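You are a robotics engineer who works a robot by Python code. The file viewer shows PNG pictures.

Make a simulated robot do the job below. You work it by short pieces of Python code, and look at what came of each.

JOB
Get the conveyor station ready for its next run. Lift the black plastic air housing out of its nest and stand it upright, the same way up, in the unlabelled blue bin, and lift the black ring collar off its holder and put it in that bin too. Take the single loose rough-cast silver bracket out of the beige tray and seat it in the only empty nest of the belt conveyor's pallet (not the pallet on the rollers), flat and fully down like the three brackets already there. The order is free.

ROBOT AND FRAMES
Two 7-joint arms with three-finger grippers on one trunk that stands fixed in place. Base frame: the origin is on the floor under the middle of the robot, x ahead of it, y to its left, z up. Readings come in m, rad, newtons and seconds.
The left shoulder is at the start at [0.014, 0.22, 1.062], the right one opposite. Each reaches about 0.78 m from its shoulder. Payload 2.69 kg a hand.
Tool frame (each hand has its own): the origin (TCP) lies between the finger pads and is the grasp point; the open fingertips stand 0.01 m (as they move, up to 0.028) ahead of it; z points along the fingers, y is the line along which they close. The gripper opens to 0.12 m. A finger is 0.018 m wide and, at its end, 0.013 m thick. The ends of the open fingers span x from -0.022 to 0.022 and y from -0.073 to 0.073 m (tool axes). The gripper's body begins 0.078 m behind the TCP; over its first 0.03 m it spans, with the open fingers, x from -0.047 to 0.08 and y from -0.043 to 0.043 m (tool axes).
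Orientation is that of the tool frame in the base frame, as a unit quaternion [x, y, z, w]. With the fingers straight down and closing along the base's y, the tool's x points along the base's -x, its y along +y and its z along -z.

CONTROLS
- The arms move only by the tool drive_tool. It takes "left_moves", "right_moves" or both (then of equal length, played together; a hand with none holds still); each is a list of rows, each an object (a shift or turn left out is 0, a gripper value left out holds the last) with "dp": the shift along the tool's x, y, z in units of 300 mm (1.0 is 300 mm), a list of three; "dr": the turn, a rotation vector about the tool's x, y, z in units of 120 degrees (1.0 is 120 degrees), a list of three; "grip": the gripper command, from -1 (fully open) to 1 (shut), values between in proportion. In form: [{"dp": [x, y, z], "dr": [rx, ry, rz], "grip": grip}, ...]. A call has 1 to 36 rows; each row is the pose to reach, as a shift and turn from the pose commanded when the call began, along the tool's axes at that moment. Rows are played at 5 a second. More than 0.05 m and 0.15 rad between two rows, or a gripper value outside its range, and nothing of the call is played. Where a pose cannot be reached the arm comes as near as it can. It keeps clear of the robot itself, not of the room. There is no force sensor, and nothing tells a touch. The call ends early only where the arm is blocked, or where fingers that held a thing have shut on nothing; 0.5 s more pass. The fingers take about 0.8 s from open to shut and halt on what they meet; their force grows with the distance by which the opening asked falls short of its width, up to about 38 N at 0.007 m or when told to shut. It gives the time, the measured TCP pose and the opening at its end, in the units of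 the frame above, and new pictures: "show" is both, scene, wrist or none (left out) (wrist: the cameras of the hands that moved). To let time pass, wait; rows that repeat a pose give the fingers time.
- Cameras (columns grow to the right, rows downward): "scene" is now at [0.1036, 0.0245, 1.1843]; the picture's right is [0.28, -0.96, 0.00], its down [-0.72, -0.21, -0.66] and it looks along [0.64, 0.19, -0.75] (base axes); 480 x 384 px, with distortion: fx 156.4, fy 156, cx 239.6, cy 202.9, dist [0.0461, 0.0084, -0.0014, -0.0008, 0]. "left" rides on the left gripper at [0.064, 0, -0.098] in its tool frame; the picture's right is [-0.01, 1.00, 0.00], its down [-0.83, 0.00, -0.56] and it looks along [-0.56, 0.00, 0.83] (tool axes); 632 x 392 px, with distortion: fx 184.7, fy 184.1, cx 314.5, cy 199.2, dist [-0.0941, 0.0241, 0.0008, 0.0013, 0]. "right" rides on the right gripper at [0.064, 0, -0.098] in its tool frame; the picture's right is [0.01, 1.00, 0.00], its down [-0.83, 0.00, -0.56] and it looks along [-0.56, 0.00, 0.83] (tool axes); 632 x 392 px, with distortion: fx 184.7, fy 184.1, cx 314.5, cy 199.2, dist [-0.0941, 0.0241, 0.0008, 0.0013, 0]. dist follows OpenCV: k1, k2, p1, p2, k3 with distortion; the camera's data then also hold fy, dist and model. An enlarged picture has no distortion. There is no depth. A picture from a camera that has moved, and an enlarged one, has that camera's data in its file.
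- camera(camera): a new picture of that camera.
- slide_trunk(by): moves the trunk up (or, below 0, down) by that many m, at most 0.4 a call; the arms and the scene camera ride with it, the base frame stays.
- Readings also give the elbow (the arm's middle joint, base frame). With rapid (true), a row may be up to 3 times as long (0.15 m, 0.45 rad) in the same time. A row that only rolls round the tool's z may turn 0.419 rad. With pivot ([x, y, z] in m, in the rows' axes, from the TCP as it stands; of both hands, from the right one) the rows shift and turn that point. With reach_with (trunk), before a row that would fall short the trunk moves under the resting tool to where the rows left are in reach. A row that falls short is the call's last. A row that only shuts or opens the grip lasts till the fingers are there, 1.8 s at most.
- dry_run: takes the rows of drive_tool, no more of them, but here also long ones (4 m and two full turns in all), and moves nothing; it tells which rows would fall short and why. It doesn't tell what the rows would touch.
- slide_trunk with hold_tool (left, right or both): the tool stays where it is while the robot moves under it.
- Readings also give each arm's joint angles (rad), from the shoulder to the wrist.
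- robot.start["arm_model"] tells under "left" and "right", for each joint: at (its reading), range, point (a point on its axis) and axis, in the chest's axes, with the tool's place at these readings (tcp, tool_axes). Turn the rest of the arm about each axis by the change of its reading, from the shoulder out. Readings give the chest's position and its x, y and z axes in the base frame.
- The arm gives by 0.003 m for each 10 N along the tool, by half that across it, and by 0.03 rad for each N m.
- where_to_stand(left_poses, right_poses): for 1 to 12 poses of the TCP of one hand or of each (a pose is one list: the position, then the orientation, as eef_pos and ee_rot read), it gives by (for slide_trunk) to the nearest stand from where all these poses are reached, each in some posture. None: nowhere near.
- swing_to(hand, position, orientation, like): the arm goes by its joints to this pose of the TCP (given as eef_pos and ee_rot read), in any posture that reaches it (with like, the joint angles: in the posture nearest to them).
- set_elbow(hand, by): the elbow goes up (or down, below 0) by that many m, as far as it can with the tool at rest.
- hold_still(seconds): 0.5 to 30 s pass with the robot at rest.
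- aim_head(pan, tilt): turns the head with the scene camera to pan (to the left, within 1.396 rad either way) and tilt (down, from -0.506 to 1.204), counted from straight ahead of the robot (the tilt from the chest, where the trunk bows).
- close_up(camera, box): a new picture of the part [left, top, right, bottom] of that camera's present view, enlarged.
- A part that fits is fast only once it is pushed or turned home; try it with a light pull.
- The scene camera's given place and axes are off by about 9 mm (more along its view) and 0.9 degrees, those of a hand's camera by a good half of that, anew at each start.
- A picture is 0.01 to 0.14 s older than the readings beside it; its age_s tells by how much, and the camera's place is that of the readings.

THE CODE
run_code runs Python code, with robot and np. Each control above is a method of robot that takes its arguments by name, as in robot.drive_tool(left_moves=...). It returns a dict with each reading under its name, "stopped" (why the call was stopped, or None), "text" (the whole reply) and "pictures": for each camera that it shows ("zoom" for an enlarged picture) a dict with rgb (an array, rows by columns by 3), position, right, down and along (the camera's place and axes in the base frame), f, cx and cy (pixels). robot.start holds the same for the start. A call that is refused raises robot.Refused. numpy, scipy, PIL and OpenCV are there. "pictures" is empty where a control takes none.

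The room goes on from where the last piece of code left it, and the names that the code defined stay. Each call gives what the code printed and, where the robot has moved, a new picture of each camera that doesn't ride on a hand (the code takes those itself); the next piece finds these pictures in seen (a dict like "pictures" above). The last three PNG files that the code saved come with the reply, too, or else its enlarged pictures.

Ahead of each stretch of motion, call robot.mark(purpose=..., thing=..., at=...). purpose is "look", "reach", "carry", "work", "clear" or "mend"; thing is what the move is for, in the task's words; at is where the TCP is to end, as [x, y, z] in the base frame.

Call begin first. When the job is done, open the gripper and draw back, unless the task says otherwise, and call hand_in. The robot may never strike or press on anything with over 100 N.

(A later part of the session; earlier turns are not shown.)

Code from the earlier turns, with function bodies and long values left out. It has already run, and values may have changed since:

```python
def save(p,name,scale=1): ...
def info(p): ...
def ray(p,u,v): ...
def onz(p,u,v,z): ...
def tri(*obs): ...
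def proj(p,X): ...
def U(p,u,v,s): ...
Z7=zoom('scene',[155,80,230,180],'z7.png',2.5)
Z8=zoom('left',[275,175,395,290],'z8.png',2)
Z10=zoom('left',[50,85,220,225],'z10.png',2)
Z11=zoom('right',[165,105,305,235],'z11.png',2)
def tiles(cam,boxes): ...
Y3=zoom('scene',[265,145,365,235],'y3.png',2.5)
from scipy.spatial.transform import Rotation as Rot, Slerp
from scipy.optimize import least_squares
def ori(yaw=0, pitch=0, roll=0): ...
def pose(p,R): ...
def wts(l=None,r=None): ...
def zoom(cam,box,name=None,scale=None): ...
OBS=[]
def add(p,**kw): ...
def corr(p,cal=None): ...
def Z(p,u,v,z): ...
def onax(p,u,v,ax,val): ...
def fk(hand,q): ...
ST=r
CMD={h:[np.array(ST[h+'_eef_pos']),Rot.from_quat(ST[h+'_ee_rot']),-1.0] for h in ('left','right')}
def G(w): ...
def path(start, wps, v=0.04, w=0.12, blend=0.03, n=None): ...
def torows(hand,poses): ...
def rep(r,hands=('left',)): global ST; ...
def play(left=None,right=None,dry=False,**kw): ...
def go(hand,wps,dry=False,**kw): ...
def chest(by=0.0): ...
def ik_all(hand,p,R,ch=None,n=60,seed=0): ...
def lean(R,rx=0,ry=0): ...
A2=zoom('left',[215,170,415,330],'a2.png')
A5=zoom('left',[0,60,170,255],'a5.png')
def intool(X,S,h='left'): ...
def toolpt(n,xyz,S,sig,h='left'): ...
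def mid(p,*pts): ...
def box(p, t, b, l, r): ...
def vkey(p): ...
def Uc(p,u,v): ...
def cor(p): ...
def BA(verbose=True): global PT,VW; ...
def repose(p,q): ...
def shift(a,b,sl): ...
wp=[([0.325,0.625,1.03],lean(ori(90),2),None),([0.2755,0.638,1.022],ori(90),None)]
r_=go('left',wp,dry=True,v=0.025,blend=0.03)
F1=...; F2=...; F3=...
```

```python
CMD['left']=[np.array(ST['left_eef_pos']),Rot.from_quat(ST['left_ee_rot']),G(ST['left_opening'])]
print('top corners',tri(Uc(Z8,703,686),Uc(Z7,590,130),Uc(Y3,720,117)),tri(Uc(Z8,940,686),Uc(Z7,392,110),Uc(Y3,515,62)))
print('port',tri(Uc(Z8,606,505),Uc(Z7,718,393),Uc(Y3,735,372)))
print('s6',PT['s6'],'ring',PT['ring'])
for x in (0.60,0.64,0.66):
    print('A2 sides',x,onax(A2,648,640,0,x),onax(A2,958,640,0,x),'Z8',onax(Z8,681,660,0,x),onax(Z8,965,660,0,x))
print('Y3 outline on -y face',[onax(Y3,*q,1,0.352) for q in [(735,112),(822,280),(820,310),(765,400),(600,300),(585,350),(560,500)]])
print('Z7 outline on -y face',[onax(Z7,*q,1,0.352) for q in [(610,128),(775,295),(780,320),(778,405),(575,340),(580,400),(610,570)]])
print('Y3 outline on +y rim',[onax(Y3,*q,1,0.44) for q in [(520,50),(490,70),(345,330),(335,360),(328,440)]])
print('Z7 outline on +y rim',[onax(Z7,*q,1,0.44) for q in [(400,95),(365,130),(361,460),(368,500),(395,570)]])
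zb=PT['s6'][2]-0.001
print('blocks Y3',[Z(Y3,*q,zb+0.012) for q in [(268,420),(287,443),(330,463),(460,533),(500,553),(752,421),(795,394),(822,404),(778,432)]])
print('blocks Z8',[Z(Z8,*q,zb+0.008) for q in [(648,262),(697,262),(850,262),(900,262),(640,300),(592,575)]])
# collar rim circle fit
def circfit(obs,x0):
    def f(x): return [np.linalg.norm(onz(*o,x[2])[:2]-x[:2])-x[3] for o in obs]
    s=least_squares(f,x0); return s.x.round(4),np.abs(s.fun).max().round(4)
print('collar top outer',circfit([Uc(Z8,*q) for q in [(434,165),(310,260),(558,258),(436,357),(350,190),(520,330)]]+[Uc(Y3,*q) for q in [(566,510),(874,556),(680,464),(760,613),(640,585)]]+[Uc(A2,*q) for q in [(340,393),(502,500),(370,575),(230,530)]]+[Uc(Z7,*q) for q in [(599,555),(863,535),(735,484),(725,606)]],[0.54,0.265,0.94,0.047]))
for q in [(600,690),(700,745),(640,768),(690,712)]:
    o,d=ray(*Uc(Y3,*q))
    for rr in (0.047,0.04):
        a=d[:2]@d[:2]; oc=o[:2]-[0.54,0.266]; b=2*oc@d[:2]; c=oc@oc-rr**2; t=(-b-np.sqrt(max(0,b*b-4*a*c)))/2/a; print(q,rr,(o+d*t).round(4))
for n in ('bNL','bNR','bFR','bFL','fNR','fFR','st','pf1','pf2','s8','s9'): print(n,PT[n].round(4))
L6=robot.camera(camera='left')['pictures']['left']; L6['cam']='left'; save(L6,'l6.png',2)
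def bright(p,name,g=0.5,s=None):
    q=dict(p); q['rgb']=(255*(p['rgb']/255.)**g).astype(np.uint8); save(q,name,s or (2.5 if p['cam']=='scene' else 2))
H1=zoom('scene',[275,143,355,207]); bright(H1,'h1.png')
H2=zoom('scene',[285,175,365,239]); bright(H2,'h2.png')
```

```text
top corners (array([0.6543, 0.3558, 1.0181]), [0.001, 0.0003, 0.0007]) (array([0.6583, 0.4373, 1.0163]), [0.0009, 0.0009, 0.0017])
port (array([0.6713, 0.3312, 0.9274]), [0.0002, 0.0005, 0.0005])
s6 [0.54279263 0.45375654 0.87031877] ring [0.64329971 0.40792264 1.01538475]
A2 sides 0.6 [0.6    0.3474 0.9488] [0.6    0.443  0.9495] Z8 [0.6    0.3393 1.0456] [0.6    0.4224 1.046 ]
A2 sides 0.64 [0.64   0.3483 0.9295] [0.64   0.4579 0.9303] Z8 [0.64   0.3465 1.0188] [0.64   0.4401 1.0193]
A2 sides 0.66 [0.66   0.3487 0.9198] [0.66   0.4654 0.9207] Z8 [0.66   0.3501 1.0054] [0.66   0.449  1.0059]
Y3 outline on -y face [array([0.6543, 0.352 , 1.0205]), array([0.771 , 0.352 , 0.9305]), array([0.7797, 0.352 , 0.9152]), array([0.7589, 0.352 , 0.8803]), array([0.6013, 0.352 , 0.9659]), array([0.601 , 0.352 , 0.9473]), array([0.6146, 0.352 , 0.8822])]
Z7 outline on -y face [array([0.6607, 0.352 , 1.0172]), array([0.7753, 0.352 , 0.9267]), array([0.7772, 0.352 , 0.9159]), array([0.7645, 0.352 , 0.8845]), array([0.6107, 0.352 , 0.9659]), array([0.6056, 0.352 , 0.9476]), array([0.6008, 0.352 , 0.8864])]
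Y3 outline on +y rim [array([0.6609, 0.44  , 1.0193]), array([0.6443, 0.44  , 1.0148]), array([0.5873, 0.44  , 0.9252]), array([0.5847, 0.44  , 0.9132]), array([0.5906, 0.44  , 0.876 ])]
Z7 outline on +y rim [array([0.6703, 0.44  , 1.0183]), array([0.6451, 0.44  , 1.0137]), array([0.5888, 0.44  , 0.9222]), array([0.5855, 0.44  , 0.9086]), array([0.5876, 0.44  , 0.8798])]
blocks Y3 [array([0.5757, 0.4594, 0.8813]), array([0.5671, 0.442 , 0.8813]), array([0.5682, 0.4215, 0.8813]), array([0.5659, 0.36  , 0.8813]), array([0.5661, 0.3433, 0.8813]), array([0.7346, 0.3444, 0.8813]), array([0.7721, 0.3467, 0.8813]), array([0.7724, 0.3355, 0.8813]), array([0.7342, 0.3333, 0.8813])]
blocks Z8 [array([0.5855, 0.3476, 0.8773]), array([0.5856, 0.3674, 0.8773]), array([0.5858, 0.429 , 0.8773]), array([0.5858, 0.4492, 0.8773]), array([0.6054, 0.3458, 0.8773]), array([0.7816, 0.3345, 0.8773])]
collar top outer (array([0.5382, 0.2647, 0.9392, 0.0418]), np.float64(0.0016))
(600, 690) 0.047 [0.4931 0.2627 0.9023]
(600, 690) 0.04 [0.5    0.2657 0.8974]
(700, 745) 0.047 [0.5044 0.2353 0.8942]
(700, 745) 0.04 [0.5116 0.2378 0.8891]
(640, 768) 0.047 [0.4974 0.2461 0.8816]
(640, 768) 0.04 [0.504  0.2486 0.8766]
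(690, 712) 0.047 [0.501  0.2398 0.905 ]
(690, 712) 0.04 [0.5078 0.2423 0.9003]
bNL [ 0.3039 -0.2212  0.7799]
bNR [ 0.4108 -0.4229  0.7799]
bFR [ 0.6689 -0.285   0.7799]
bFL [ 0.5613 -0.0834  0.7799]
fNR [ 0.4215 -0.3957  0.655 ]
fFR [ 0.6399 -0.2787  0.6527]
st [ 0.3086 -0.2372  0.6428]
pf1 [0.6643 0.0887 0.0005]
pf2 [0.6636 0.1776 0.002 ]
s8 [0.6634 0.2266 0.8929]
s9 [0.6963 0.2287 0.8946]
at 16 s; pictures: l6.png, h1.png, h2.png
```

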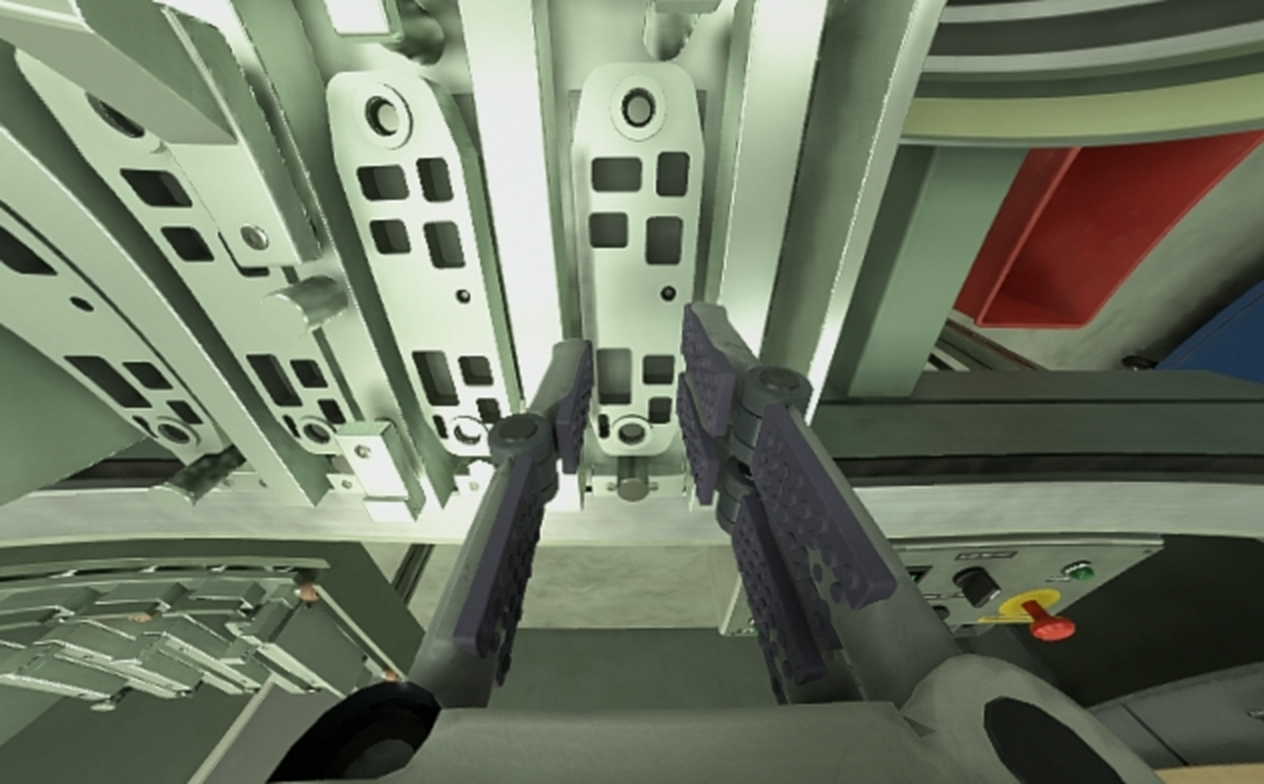

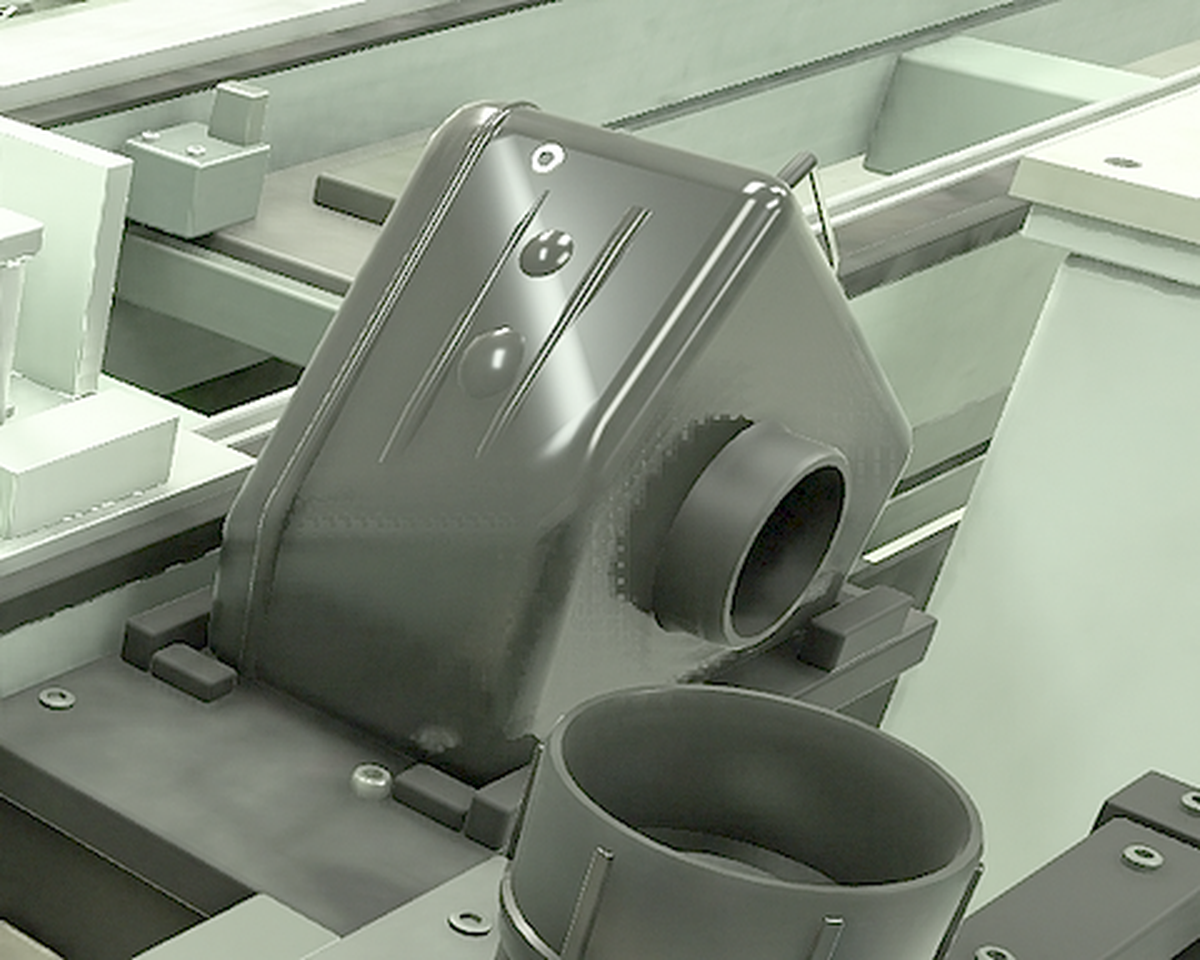

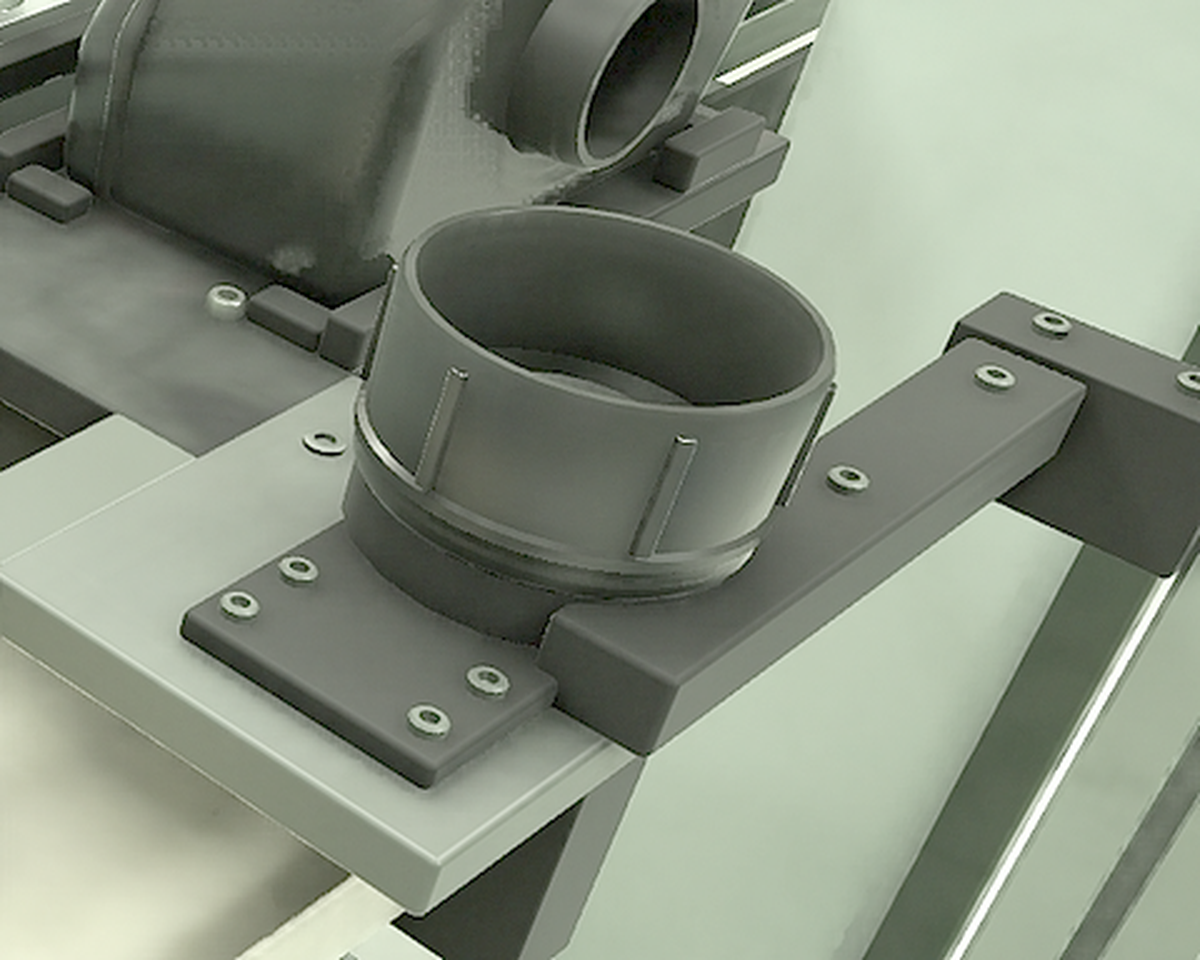

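```python
robot.mark(purpose='look',thing='blue bin, ring collar and air housing',at=[float(x) for x in ST['left_eef_pos']])
r=robot.aim_head(pan=-0.1,tilt=0.72); rep(r,('left','right'))
P2=r['pictures']['scene']; P2['cam']='scene'
uv=proj(corr(P2),[PT[n] for n in ('bNL','bNR','bFR','bFL','st')]); print(uv)
l,t=uv.min(0)-6; rr,b=uv.max(0)+6
J1=zoom('scene',[int(l),int(t),int(rr),int(b)]); bright(J1,'j1.png',0.6)
u,v=proj(corr(P2),PT['fFR'])[0]
J2=zoom('scene',[int(u-55),int(v-25),int(u+25),int(v+39)]); bright(J2,'j2.png',0.6)
```

```text
t 17.2 stopped None chest [-0.0054, -0.0006, 1.0666] [0.9802, 0.0, -0.1979]
left [0.2776, 0.6382, 1.0212] err mm [ 0.2 -0.2  0.2] rot err deg [0.08 0.08 0.16] open 0.0 q [2.937, 1.306, 0.717, 0.935, -1.546, -1.951, 1.082] elbow [0.0706, 0.4993, 1.1413]
right [0.2811, -0.0208, 1.1666] err mm [ 0.  -0.1 -0.1] rot err deg [0.   0.   0.11] open 0.12 q [2.847, 0.194, 1.288, 1.395, -0.538, -1.754, 1.141] elbow [0.1609, -0.2512, 1.3129]
[[310.36750567 263.23689715]
 [355.50699044 227.45348918]
 [287.9532342  185.38213655]
 [247.12564673 204.18694367]
 [302.19397303 281.99324629]]
at 17 s; pictures: scene, j1.png, j2.png
```

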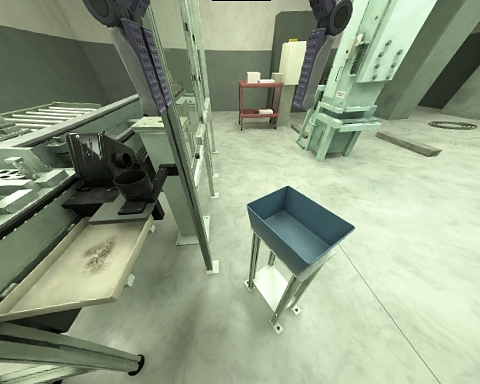

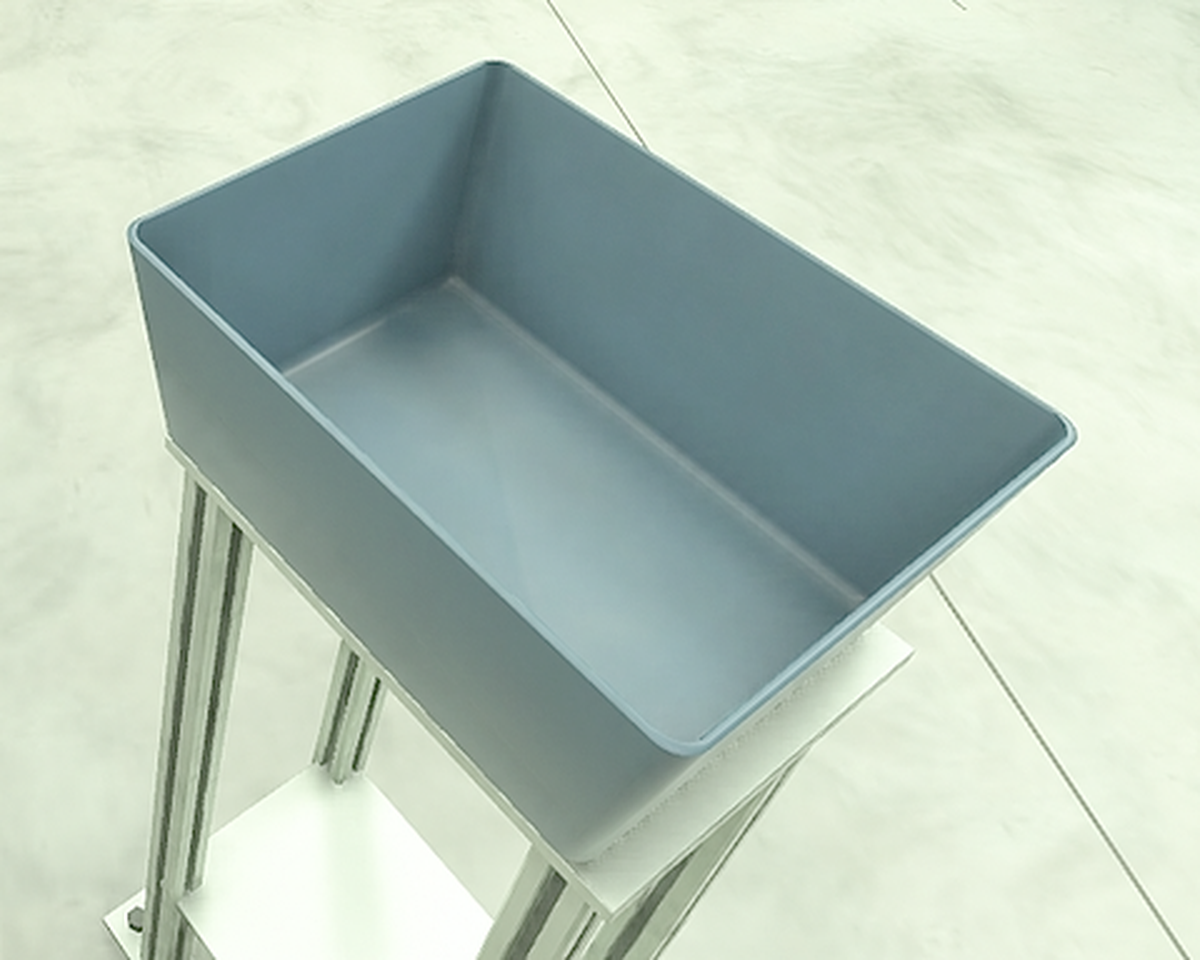

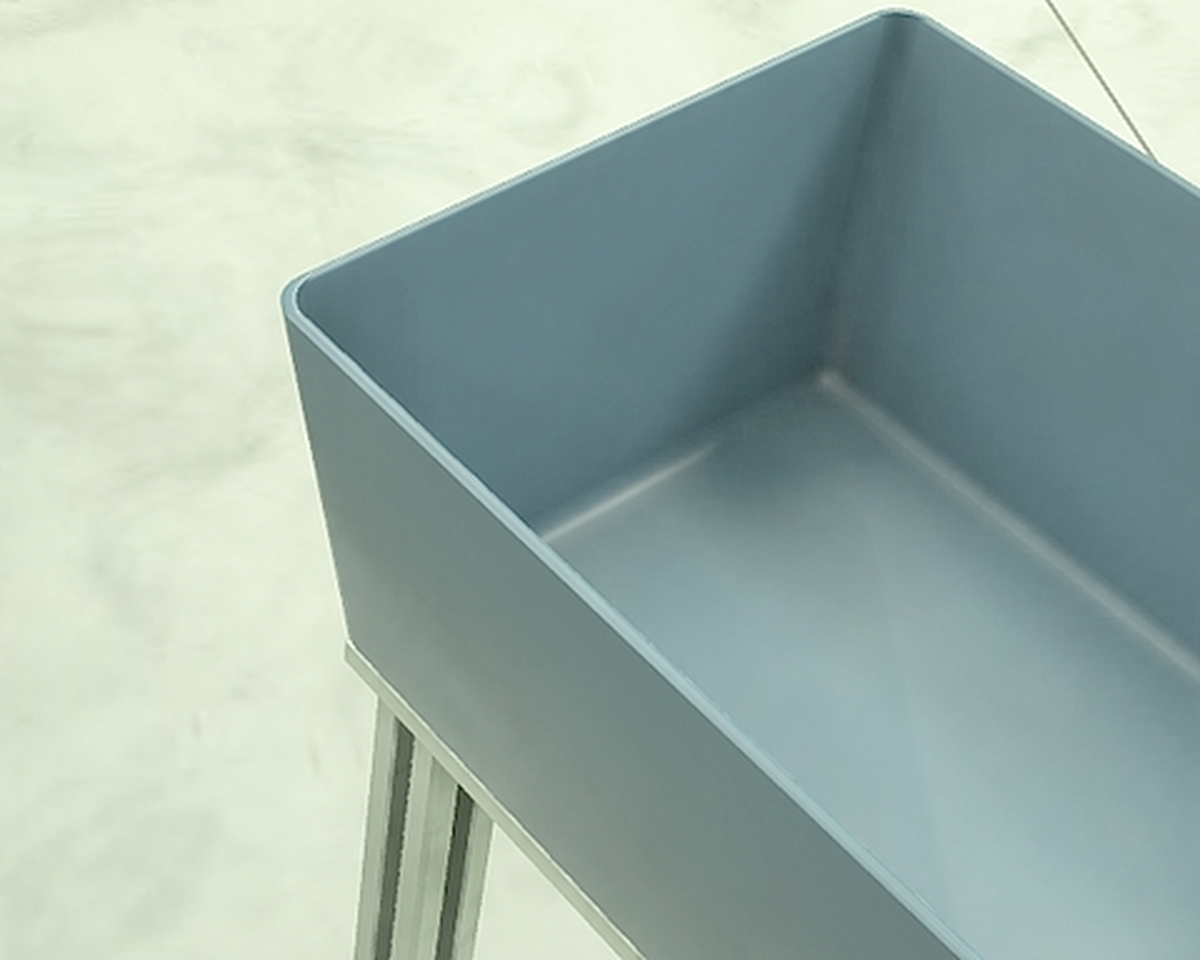

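```python
CMD['left'][2]=1.0
J3=zoom('scene',[60,125,185,225]); bright(J3,'j3.png',0.6)
print('st',tri(Uc(J1,608,912),Uc(Z10,680,69),Uc(Z11,698,61),Uc(A5,301,70)),'st2',Z(J1,914,650,0.645),'st3',Z(J1,165,437,0.645),tri(Uc(J1,165,437),Uc(A5,791,490),Uc(Z10,1054,477)))
# rim edges (centre of rim band): side 0 near(-s),1 right(-t),2 far(+s),3 left(+t)
E=[(J1,0,(760,700)),(J1,0,(1020,486)),(J1,1,(600,120)),(J1,1,(1000,376)),(J1,2,(200,191)),(J1,2,(440,82)),(J1,3,(200,302)),(J1,3,(600,680)),
(Z10,0,(230,273)),(Z10,0,(400,105)),(Z10,1,(260,377)),(Z10,1,(660,676)),(Z10,2,(800,695)),(Z10,2,(940,613)),(Z10,3,(520,130)),(Z10,3,(930,521)),
(Z11,0,(320,296)),(Z11,0,(570,131)),(Z11,1,(320,386)),(Z11,1,(620,677)),(Z11,2,(730,700)),(Z11,2,(930,612)),(Z11,3,(680,160)),(Z11,3,(950,531)),
(A5,3,(100,226)),(A5,3,(600,570)),(A5,1,(100,574)),(A5,1,(400,723)),(A5,2,(560,673))]
def st(X,b): 
    c,s=np.cos(b[3]),np.sin(b[3]); d=np.array(X)[:2]-b[:2]; return np.array([c*d[0]+s*d[1],-s*d[0]+c*d[1]])
def f(b):
    o=[]
    for p,k,q in E:
        a=st(onz(*Uc(p,*q),b[2]),b); o.append([-a[0]-b[4],-a[1]-b[5],a[0]-b[4],a[1]-b[5]][k])
    return o
sol=least_squares(f,[0.486,-0.253,0.78,0.49,0.147,0.115]); BIN=sol.x; print(BIN.round(4),np.degrees(BIN[3]),(sol.fun*1e3).round(1))
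for z in (0.648,0.652,0.656):
    print(z,[st(Z(p,*q,z),BIN).round(4) for p,q in [(J1,(453,279)),(J1,(700,473)),(J1,(850,594)),(J1,(320,355)),(Z11,(466,270)),(Z11,(600,420)),(Z11,(580,200)),(Z11,(860,510)),(Z10,(503,285)),(Z10,(680,435)),(A5,(400,455))]])
```

```text
st (array([ 0.3084, -0.2342,  0.6455]), [0.0013, 0.0007, 0.0014, 0.0006]) st2 [ 0.4009 -0.4097  0.645 ] st3 [ 0.5519 -0.1028  0.645 ] (array([ 0.5525, -0.1035,  0.6477]), [0.0023, 0.0016, 0.001])
[ 0.4863 -0.253   0.7801  0.4874  0.1482  0.118 ] 27.92548335951675 [-0.1  0.2 -1.1 -0.9 -0.  -0.4  1.5  0.3  0.2  0.9 -1.9  1.1  1.4  0.1 -0.1  1.3 -0.8 -0.4  0.2  1.1 -0.1  0.4 -2.3 -1.3  1.1 -0.5  2.2 -0.6 -1.3]
0.648 [array([ 0.1273, -0.0978]), array([-0.0358, -0.0991]), array([-0.1169, -0.0981]), array([0.1253, 0.0024]), array([-0.1239, -0.1   ]), array([-0.0109, -0.0995]), array([-0.1231, -0.0097]), array([0.1258, 0.0116]), array([-0.1265, -0.1044]), array([-0.0135, -0.1012]), array([-0.0155, -0.1135])]
0.652 [array([ 0.1248, -0.0942]), array([-0.0372, -0.0954]), array([-0.1176, -0.0944]), array([0.1227, 0.0053]), array([-0.124 , -0.0971]), array([-0.0116, -0.0966]), array([-0.1231, -0.0075]), array([0.1242, 0.0136]), array([-0.1251, -0.0999]), array([-0.013 , -0.0968]), array([-0.0141, -0.107 ])]
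0.656 [array([ 0.1223, -0.0907]), array([-0.0385, -0.0918]), array([-0.1184, -0.0908]), array([0.1203, 0.0082]), array([-0.124 , -0.0943]), array([-0.0123, -0.0938]), array([-0.1232, -0.0052]), array([0.1226, 0.0157]), array([-0.1238, -0.0955]), array([-0.0124, -0.0924]), array([-0.0126, -0.1004])]
at 17 s; pictures: j3.png
```

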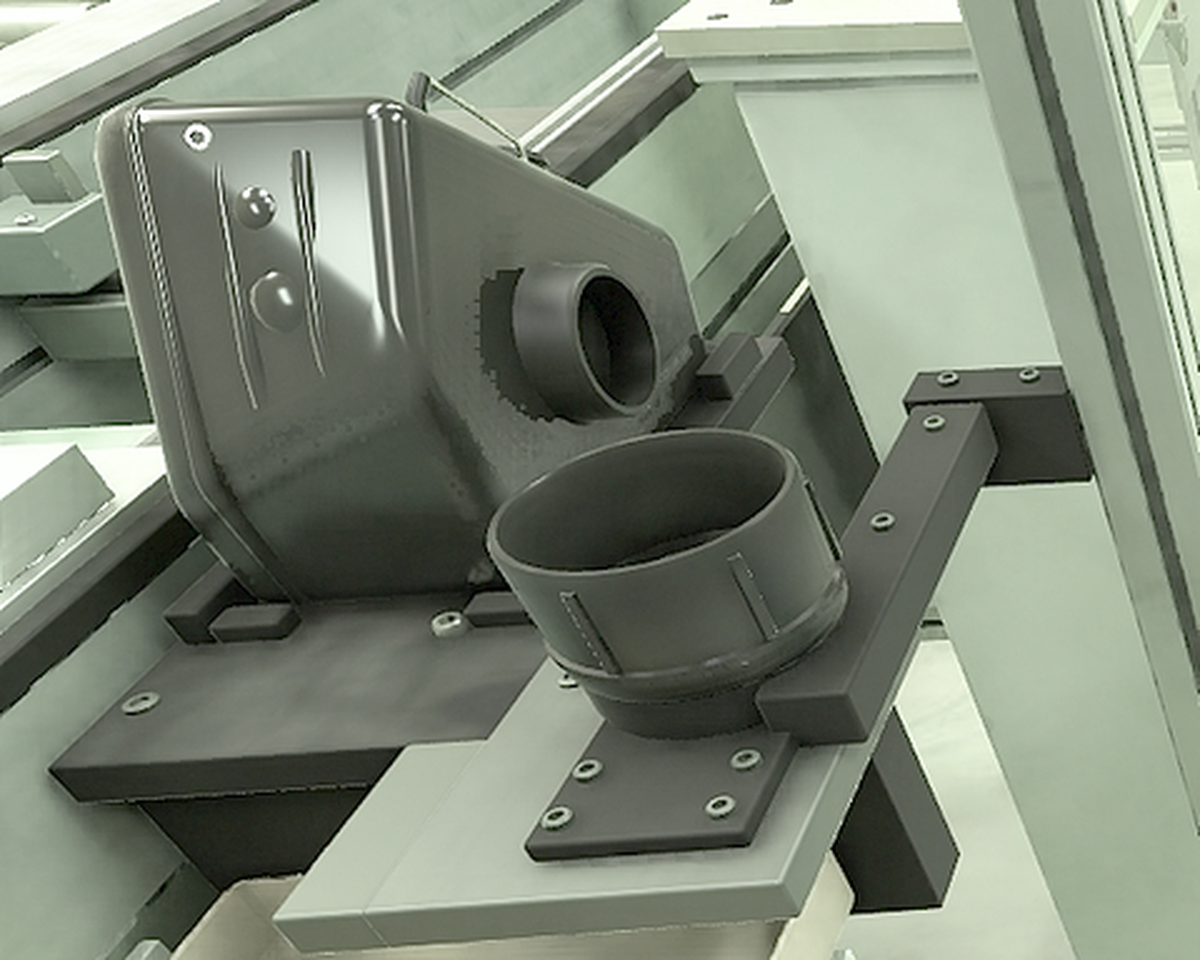

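```python
def binp(s,t,z):
    c,n=np.cos(BIN[3]),np.sin(BIN[3]); return np.array([BIN[0]+c*s-n*t,BIN[1]+n*s+c*t,z])
BY=np.degrees(BIN[3])
for pt in (50,55,60,65):
    print('collar R',pt,[(hd,wts(None,[pose([0.538,0.265,0.925],ori(hd,pt)),pose([0.538,0.265,0.975],ori(hd,pt))])[4:]) for hd in (45,55,65,75,85)])
print('bin R',wts(None,[pose(binp(0.072,0,0.685),ori(BY,50))]))
for pt in (38,42,45,50):
    print('housing',pt,wts([pose([0.654,0.398,0.99],ori(0,pt)),pose([0.654,0.398,1.02],ori(0,pt))]),[ (s,wts([pose(binp(s,0.023,z),ori(BY-90,pt)) for z in (0.772,0.93)])[4:]) for s in (-0.055,-0.04,-0.02,0.04)])
```

```text
collar R 50 [(45, 'None'), (55, 'None'), (65, 'None'), (75, 'None'), (85, 'None')]
collar R 55 [(45, '-0.1'), (55, '-0.1'), (65, 'None'), (75, 'None'), (85, 'None')]
collar R 60 [(45, '-0.1'), (55, '-0.1'), (65, '-0.1'), (75, 'None'), (85, 'None')]
collar R 65 [(45, '-0.1'), (55, '-0.1'), (65, '-0.1'), (75, '-0.1'), (85, 'None')]
bin R by: -0.1
housing 38 by: None [(-0.055, 'None'), (-0.04, 'None'), (-0.02, 'None'), (0.04, 'None')]
housing 42 by: None [(-0.055, 'None'), (-0.04, 'None'), (-0.02, 'None'), (0.04, 'None')]
housing 45 by: -0.1 [(-0.055, 'None'), (-0.04, 'None'), (-0.02, 'None'), (0.04, '0.0')]
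housing 50 by: -0.1 [(-0.055, 'None'), (-0.04, 'None'), (-0.02, '0.0'), (0.04, '0.0')]
at 17 s; pictures: scene
```

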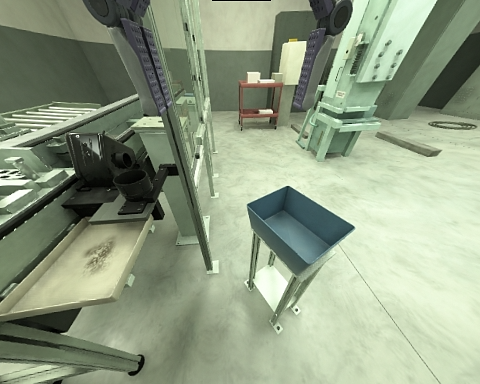

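```python
for pt in (47,50,53,56,60):
    for hd in (BY-90,BY-94):
        print(pt,round(hd),[ (s,[wts([pose(binp(s,0.025,z),ori(hd,pt))])[4:] for z in (0.772,0.85,0.92)]) for s in (-0.06,-0.05,-0.04,-0.03)])
o=ik_all('left',binp(-0.04,0.025,0.772),ori(BY-90,50),n=40); print(o[::max(1,len(o)//8)].round(2))
o=ik_all('left',binp(-0.04,0.025,0.92),ori(BY-90,50),n=40); print(o[::max(1,len(o)//8)].round(2))
```

```text
47 -62 [(-0.06, ['0.0', 'None', 'None']), (-0.05, ['0.0', 'None', 'None']), (-0.04, ['0.0', 'None', 'None']), (-0.03, ['0.0', 'None', 'None'])]
47 -66 [(-0.06, ['0.0', 'None', '0.0']), (-0.05, ['0.0', 'None', '0.0']), (-0.04, ['0.0', '0.0', 'None']), (-0.03, ['0.0', '0.0', '0.0'])]
50 -62 [(-0.06, ['0.0', '0.0', 'None']), (-0.05, ['0.0', '0.0', 'None']), (-0.04, ['0.0', 'None', 'None']), (-0.03, ['0.0', 'None', 'None'])]
50 -66 [(-0.06, ['0.0', 'None', 'None']), (-0.05, ['0.0', 'None', 'None']), (-0.04, ['0.0', 'None', 'None']), (-0.03, ['0.0', '0.0', 'None'])]
53 -62 [(-0.06, ['0.0', '0.0', 'None']), (-0.05, ['0.0', '0.0', 'None']), (-0.04, ['0.0', '0.0', 'None']), (-0.03, ['0.0', '0.0', 'None'])]
53 -66 [(-0.06, ['0.0', '0.0', 'None']), (-0.05, ['0.0', '0.0', 'None']), (-0.04, ['0.0', '0.0', 'None']), (-0.03, ['0.0', '0.0', 'None'])]
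56 -62 [(-0.06, ['0.0', '0.0', 'None']), (-0.05, ['0.0', '0.0', 'None']), (-0.04, ['0.0', '0.0', 'None']), (-0.03, ['0.0', '0.0', 'None'])]
56 -66 [(-0.06, ['0.0', '0.0', 'None']), (-0.05, ['0.0', '0.0', 'None']), (-0.04, ['0.0', '0.0', 'None']), (-0.03, ['0.0', '0.0', 'None'])]
60 -62 [(-0.06, ['0.0', '0.0', '0.0']), (-0.05, ['0.0', '0.0', '0.0']), (-0.04, ['0.0', '0.0', '0.0']), (-0.03, ['0.0', '0.0', '0.0'])]
60 -66 [(-0.06, ['0.0', '0.0', '0.0']), (-0.05, ['0.0', '0.0', '0.0']), (-0.04, ['0.0', '0.0', '0.0']), (-0.03, ['0.0', '0.0', '0.0'])]
[[ 0.87 -0.32  2.3   1.2   0.45  1.    2.97  0.2   0.11  0.86]
 [ 1.34 -0.13  1.6   1.2   0.83  0.66 -2.72  0.27  0.15  0.95]
 [ 1.68 -0.2   1.11  1.2   0.92  0.37 -2.23  0.29  0.14  1.03]
 [ 1.69 -0.21  1.1   1.2   0.92  0.37 -2.22  0.29  0.14  1.03]
 [ 1.71 -0.22  1.07  1.2   0.92  0.34 -2.17  0.29  0.13  1.03]
 [ 1.9  -0.35  0.78  1.2  -2.56 -0.17  1.66  0.28  0.1   1.08]
 [ 1.94 -0.39  0.7   1.2  -2.83 -0.15  2.01  0.28  0.09  1.09]]
[[ 1.78 -0.1   1.55  1.36  1.17  0.76 -2.58  0.3   0.16  1.07]
 [ 1.95 -0.12  1.35  1.36 -1.84 -0.59  0.65  0.3   0.16  1.11]
 [ 1.99 -0.13  1.3   1.36 -1.8  -0.55  0.67  0.29  0.16  1.12]
 [ 2.05 -0.15  1.22  1.36  1.4   0.48 -2.44  0.29  0.15  1.13]
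 [ 2.2  -0.21  1.04  1.36 -1.58 -0.31  0.74  0.27  0.13  1.17]
 [ 2.2  -0.21  1.04  1.36  1.56  0.31 -2.4   0.27  0.13  1.17]
 [ 2.21 -0.22  1.03  1.36  1.57  0.3  -2.4   0.27  0.13  1.17]
 [ 2.25 -0.24  0.97  1.36  1.64  0.25 -2.41  0.27  0.13  1.18]
 [ 2.4  -0.36  0.78  1.36 -0.68 -0.06  0.14  0.24  0.1   1.2 ]
 [ 2.41 -0.38  0.75  1.36  2.86  0.05  2.91  0.24  0.09  1.2 ]
 [ 2.43 -0.4   0.73  1.36  0.25 -0.05 -0.73  0.23  0.09  1.21]
 [ 2.43 -0.4   0.73  1.36 -2.84  0.05  2.36  0.23  0.09  1.21]]
at 17 s; pictures: scene
```

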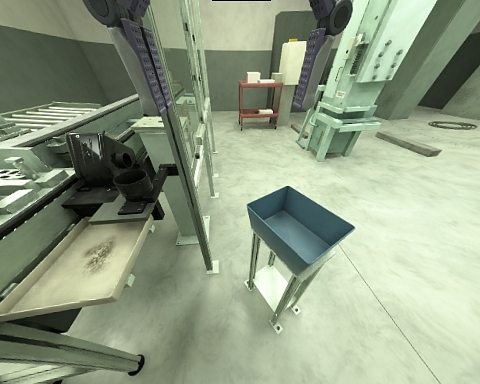

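```python
C0=np.array([0.5382,0.2647])
for q in [(456,372),(685,440),(393,268),(832,388)]:
    d=Z(H2,*q,0.931)[:2]-C0; print(np.degrees(np.arctan2(d[1],d[0])).round(),np.linalg.norm(d).round(4))
print('collar',circfit([Uc(J3,*q) for q in [(487,537),(797,465),(700,428),(600,575),(720,541),(570,463)]]+[Uc(H2,*q) for q in [(400,265),(836,350),(550,205),(680,419),(500,366)]]+[Uc(Z8,*q) for q in [(434,165),(310,260),(558,258),(436,357)]]+[Uc(A2,*q) for q in [(340,393),(502,500),(370,575)]],[0.54,0.265,0.94,0.042]))
pl=path(CMD['left'],[([0.37,0.62,1.075],ori(60,22),G(0.04)),([0.49,0.44,1.22],ori(0,48),-1)],n=16,blend=0.08)
pr=path(CMD['right'],[([0.44,0.15,1.13],ori(50,55),G(0.112))],n=16)
play(left=pl,right=pr,dry=True);
```

```text
165.0 0.0392
-126.0 0.0385
105.0 0.0441
-63.0 0.0437
collar (array([0.538 , 0.2649, 0.9391, 0.0416]), np.float64(0.0017))
every row is in reach
at 17 s; pictures: scene
```

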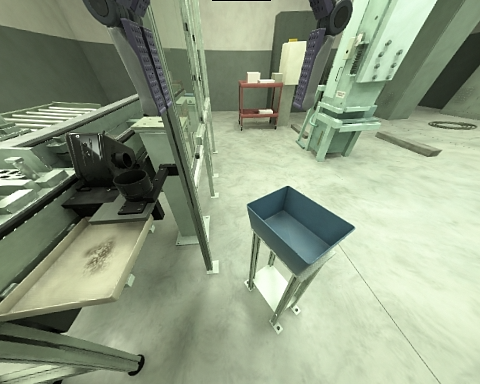

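```python
robot.mark(purpose='reach',thing='black ring collar (right hand) and air housing (left hand)',at=[0.538,0.265,0.925])
r=play(left=pl,right=pr)
def sync(r,hands=('left','right')):
    for h in hands: CMD[h][0]=np.array(r[h+'_eef_pos']); CMD[h][1]=Rot.from_quat(r[h+'_ee_rot'])
def snap(cam,name=None):
    p=robot.camera(camera=cam)['pictures'][cam]; p['cam']=cam
    if name: save(p,name,2.5 if cam=='scene' else 2)
    return p
if not r['stopped']:
    L7=snap('left')
    K0=zoom('left',[230,0,370,90])
    r=robot.slide_trunk(by=-0.1); rep(r,('left','right')); sync(r); print(r['text'])
    L8=snap('left','l8.png'); R8=snap('right','r8.png'); bright(K0,'k0.png',0.6)
```

```text
t 20.8 stopped None chest [-0.0056, -0.0007, 1.067] [0.9806, 0.0, -0.1959]
left [0.4897, 0.4405, 1.2191] err mm [-0.3  0.5 -0.9] rot err deg [-0.21  0.1   0.09] open 0.1201 q [2.651, 1.058, 1.395, 1.244, -1.506, -1.45, 0.18] elbow [0.1246, 0.4599, 1.191]
right [0.4415, 0.1522, 1.1305] err mm [1.5 2.2 0.5] rot err deg [ 0.12 -0.15  0.04] open 0.1141 q [2.494, 0.168, 1.361, 1.58, -1.442, -0.691, 0.738] elbow [0.2356, -0.2433, 1.25]
t 22.6 stopped None chest [0.0386, -0.0005, 0.9611] [0.8787, 0.0, -0.4773]
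left [0.4912, 0.4405, 1.1211] err mm [  1.2   0.5 -98.9] rot err deg [ 0.21  0.2  -0.09] open 0.1201 q [2.965, 1.134, 1.525, 1.353, -1.545, -1.587, 0.22] elbow [0.1498, 0.4725, 1.0677]
right [0.4394, 0.15, 1.0317] err mm [ -0.6   0.  -98.3] rot err deg [0.06 0.08 0.13] open 0.1141 q [2.958, 0.18, 1.307, 1.712, -1.384, -0.644, 0.857] elbow [0.2453, -0.247, 1.1732]
time_s: 22.6
left_eef_pos: [0.4912, 0.4405, 1.1211]
left_ee_rot: [0.0, 0.914, -0.002, 0.405]
left_opening: 0.1201
left_joint angles: [2.965, 1.134, 1.525, 1.353, -1.545, -1.587, 0.22]
left_elbow: [0.1498, 0.4725, 1.0677]
right_eef_pos: [0.4394, 0.15, 1.0317]
right_ee_rot: [-0.374, 0.805, 0.195, 0.418]
right_opening: 0.1141
right_joint angles: [2.958, 0.18, 1.307, 1.712, -1.384, -0.644, 0.857]
right_elbow: [0.2453, -0.247, 1.1732]
trunk travel left (down, up): [-0.324, 0.114]
chest position: [0.0386, -0.0005, 0.9611]
chest axes: [[0.8787, 0.0, -0.4773], [0.0, 1.0, 0.0], [0.4773, 0.0, 0.8787]]
head pan, tilt: [-0.101, 0.721]
at 23 s; pictures: scene, l8.png, r8.png, k0.png
```

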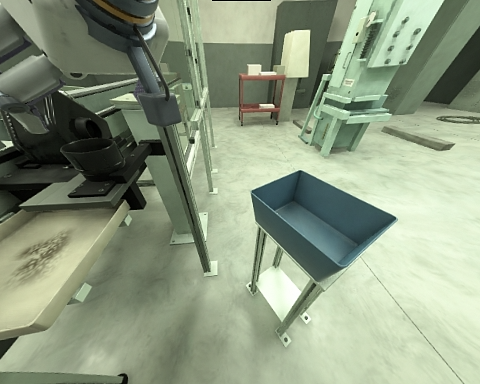

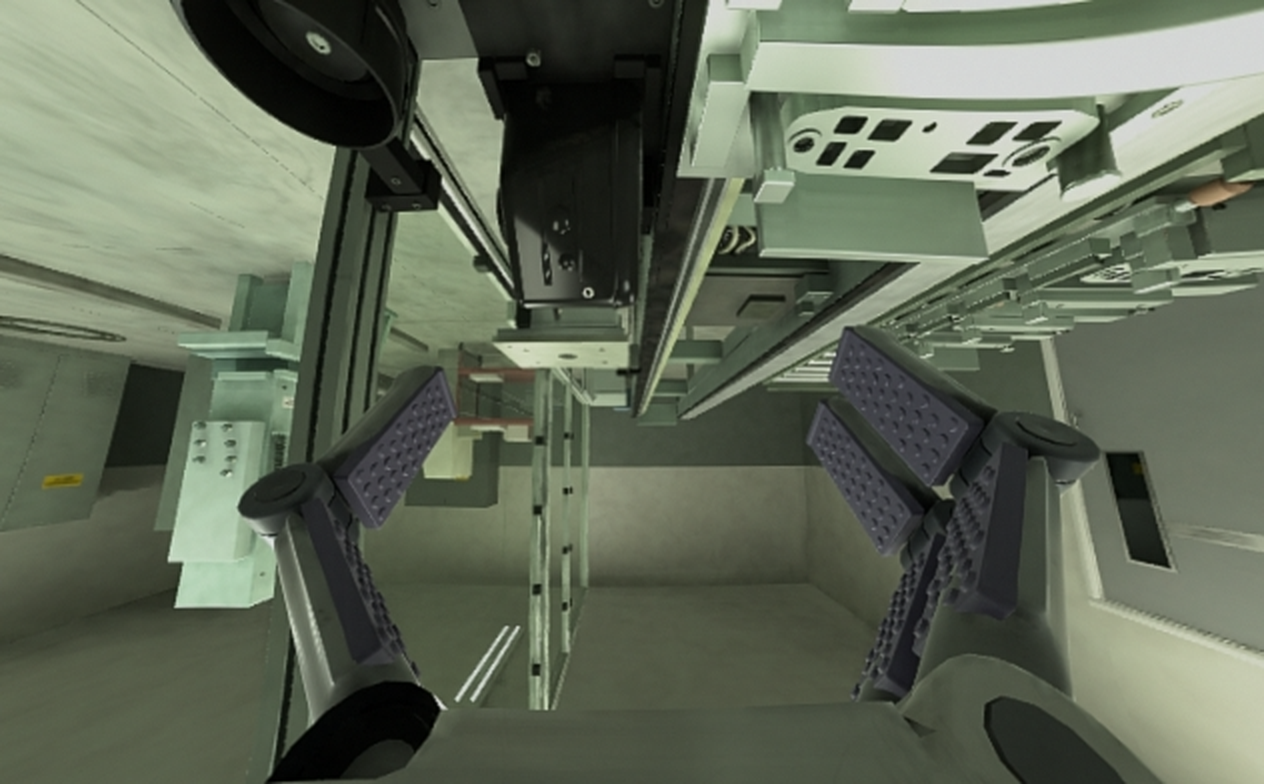

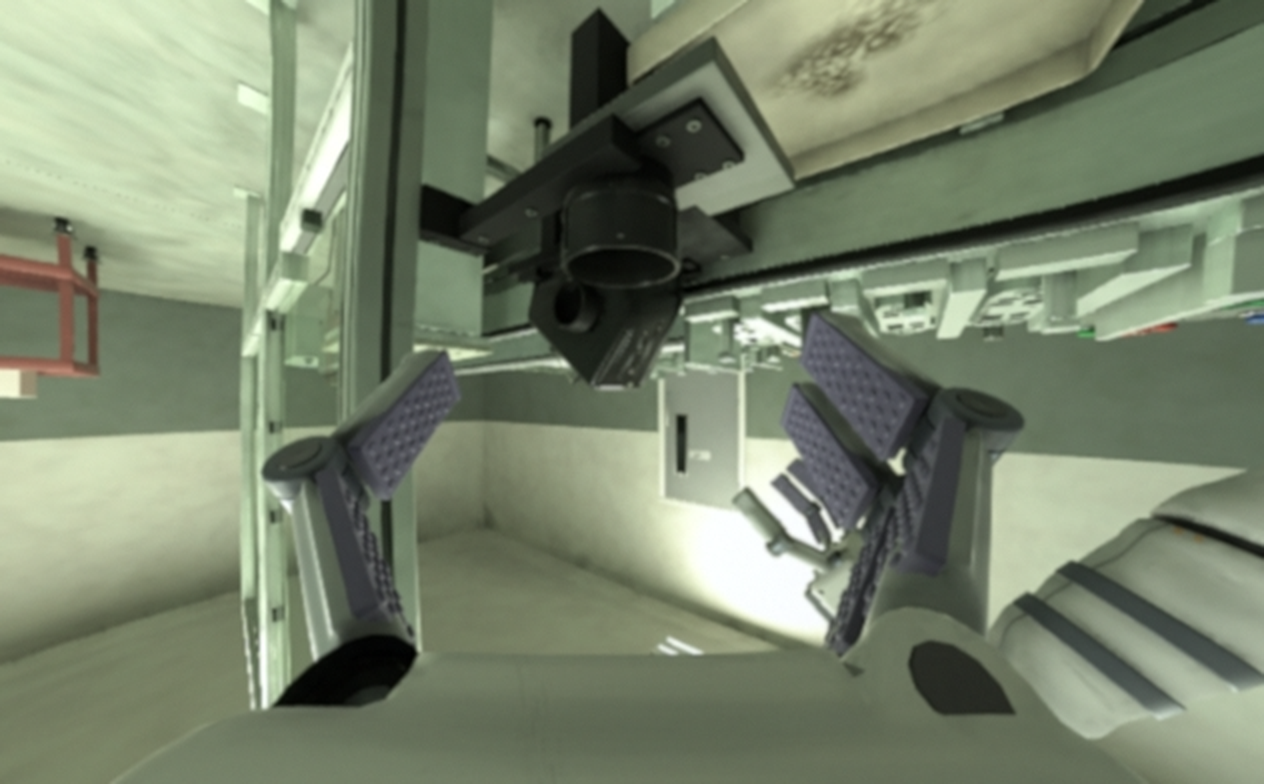

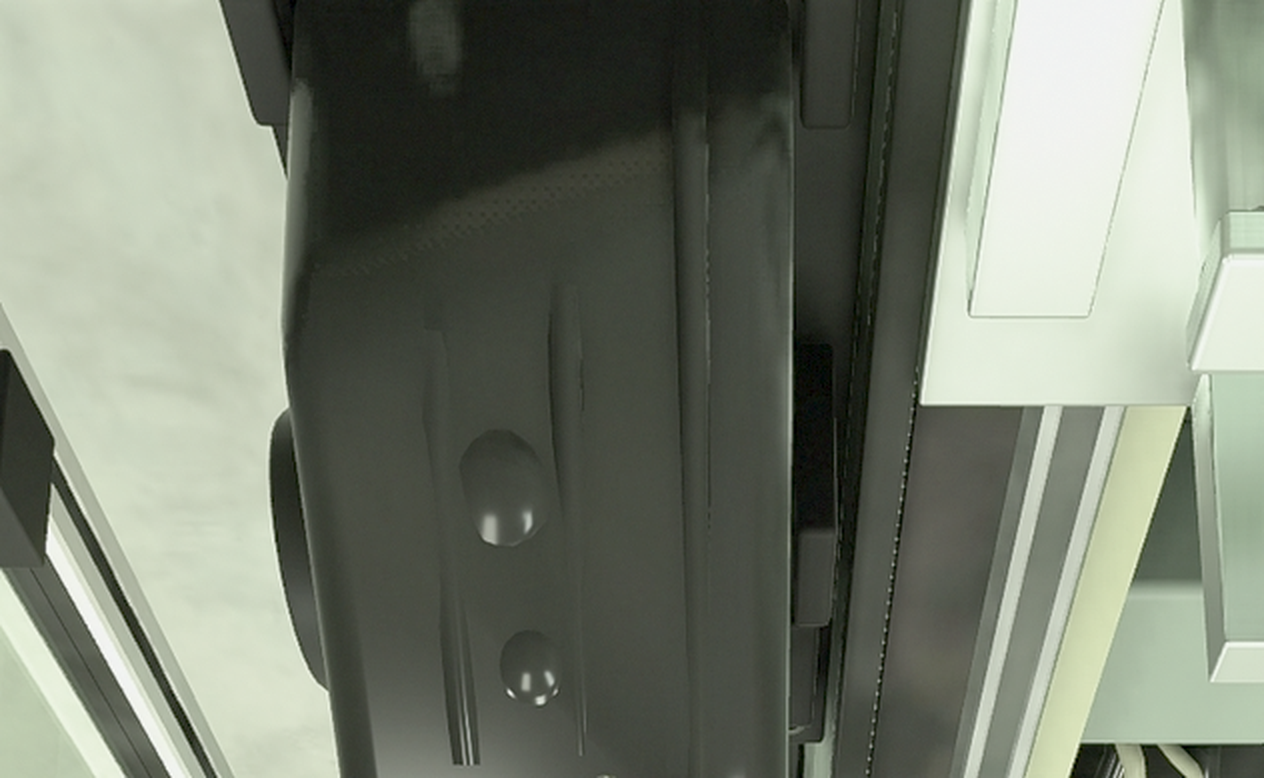

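```python
S8=ST
CMD['left'][:2]=[np.array([0.4903,0.4402,1.1203]),ori(0,48)]; CMD['right'][:2]=[np.array([0.44,0.15,1.0305]),ori(50,55)]
K1=zoom('right',[230,40,390,200]); bright(K1,'k1.png',0.6)
K2=zoom('left',[170,0,370,165]); bright(K2,'k2.png',0.6)
K3=zoom('scene',[0,80,150,205]); bright(K3,'k3.png',0.6)
for pt in (48,50,52,55):
  for hd in (42,50):
    print(pt,hd,end=' ')
    play(right=[(np.array(p),R,0) for p,R in [([0.515,0.24,0.975],ori(hd,pt)),([0.538,0.265,0.925],ori(hd,pt)),([0.538,0.265,0.97],ori(hd,pt))]],dry=True)
```

```text
48 42 right hand would fall short: row 2, 3 (row 2: the arm would meet the robot's body; short by 0.015 m and 0.0 rad; no clear posture reaches the last pose from here; it does with the tool turned by [0.209, -0.052, 0.14] rad about the base axes; with reach_with the robot looks for a place from which the rows are in reach)
48 50 right hand would fall short: row 3 (row 3: the arm would meet the robot's body; short by 0.04 m and 0.0 rad; no clear posture reaches the last pose from here; it does with the tool turned by [0.227, -0.017, 0.14] rad about the base axes; with reach_with the robot looks for a place from which the rows are in reach)
50 42 right hand would fall short: row 2, 3 (row 2: the arm would meet the robot's body; short by 0.005 m and 0.0 rad; no clear posture reaches the last pose from here; it does with the tool turned by [0.209, -0.052, 0.14] rad about the base axes; with reach_with the robot looks for a place from which the rows are in reach)
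50 50 right hand would fall short: row 3 (row 3: the arm would meet the robot's body; short by 0.008 m and 0.0 rad; another posture of the arm reaches the last pose; with reach_with the robot looks for a place from which the rows are in reach)
52 42 every row is in reach
52 50 every row is in reach
55 42 every row is in reach
55 50 every row is in reach
at 23 s; pictures: scene, k1.png, k2.png, k3.png
```

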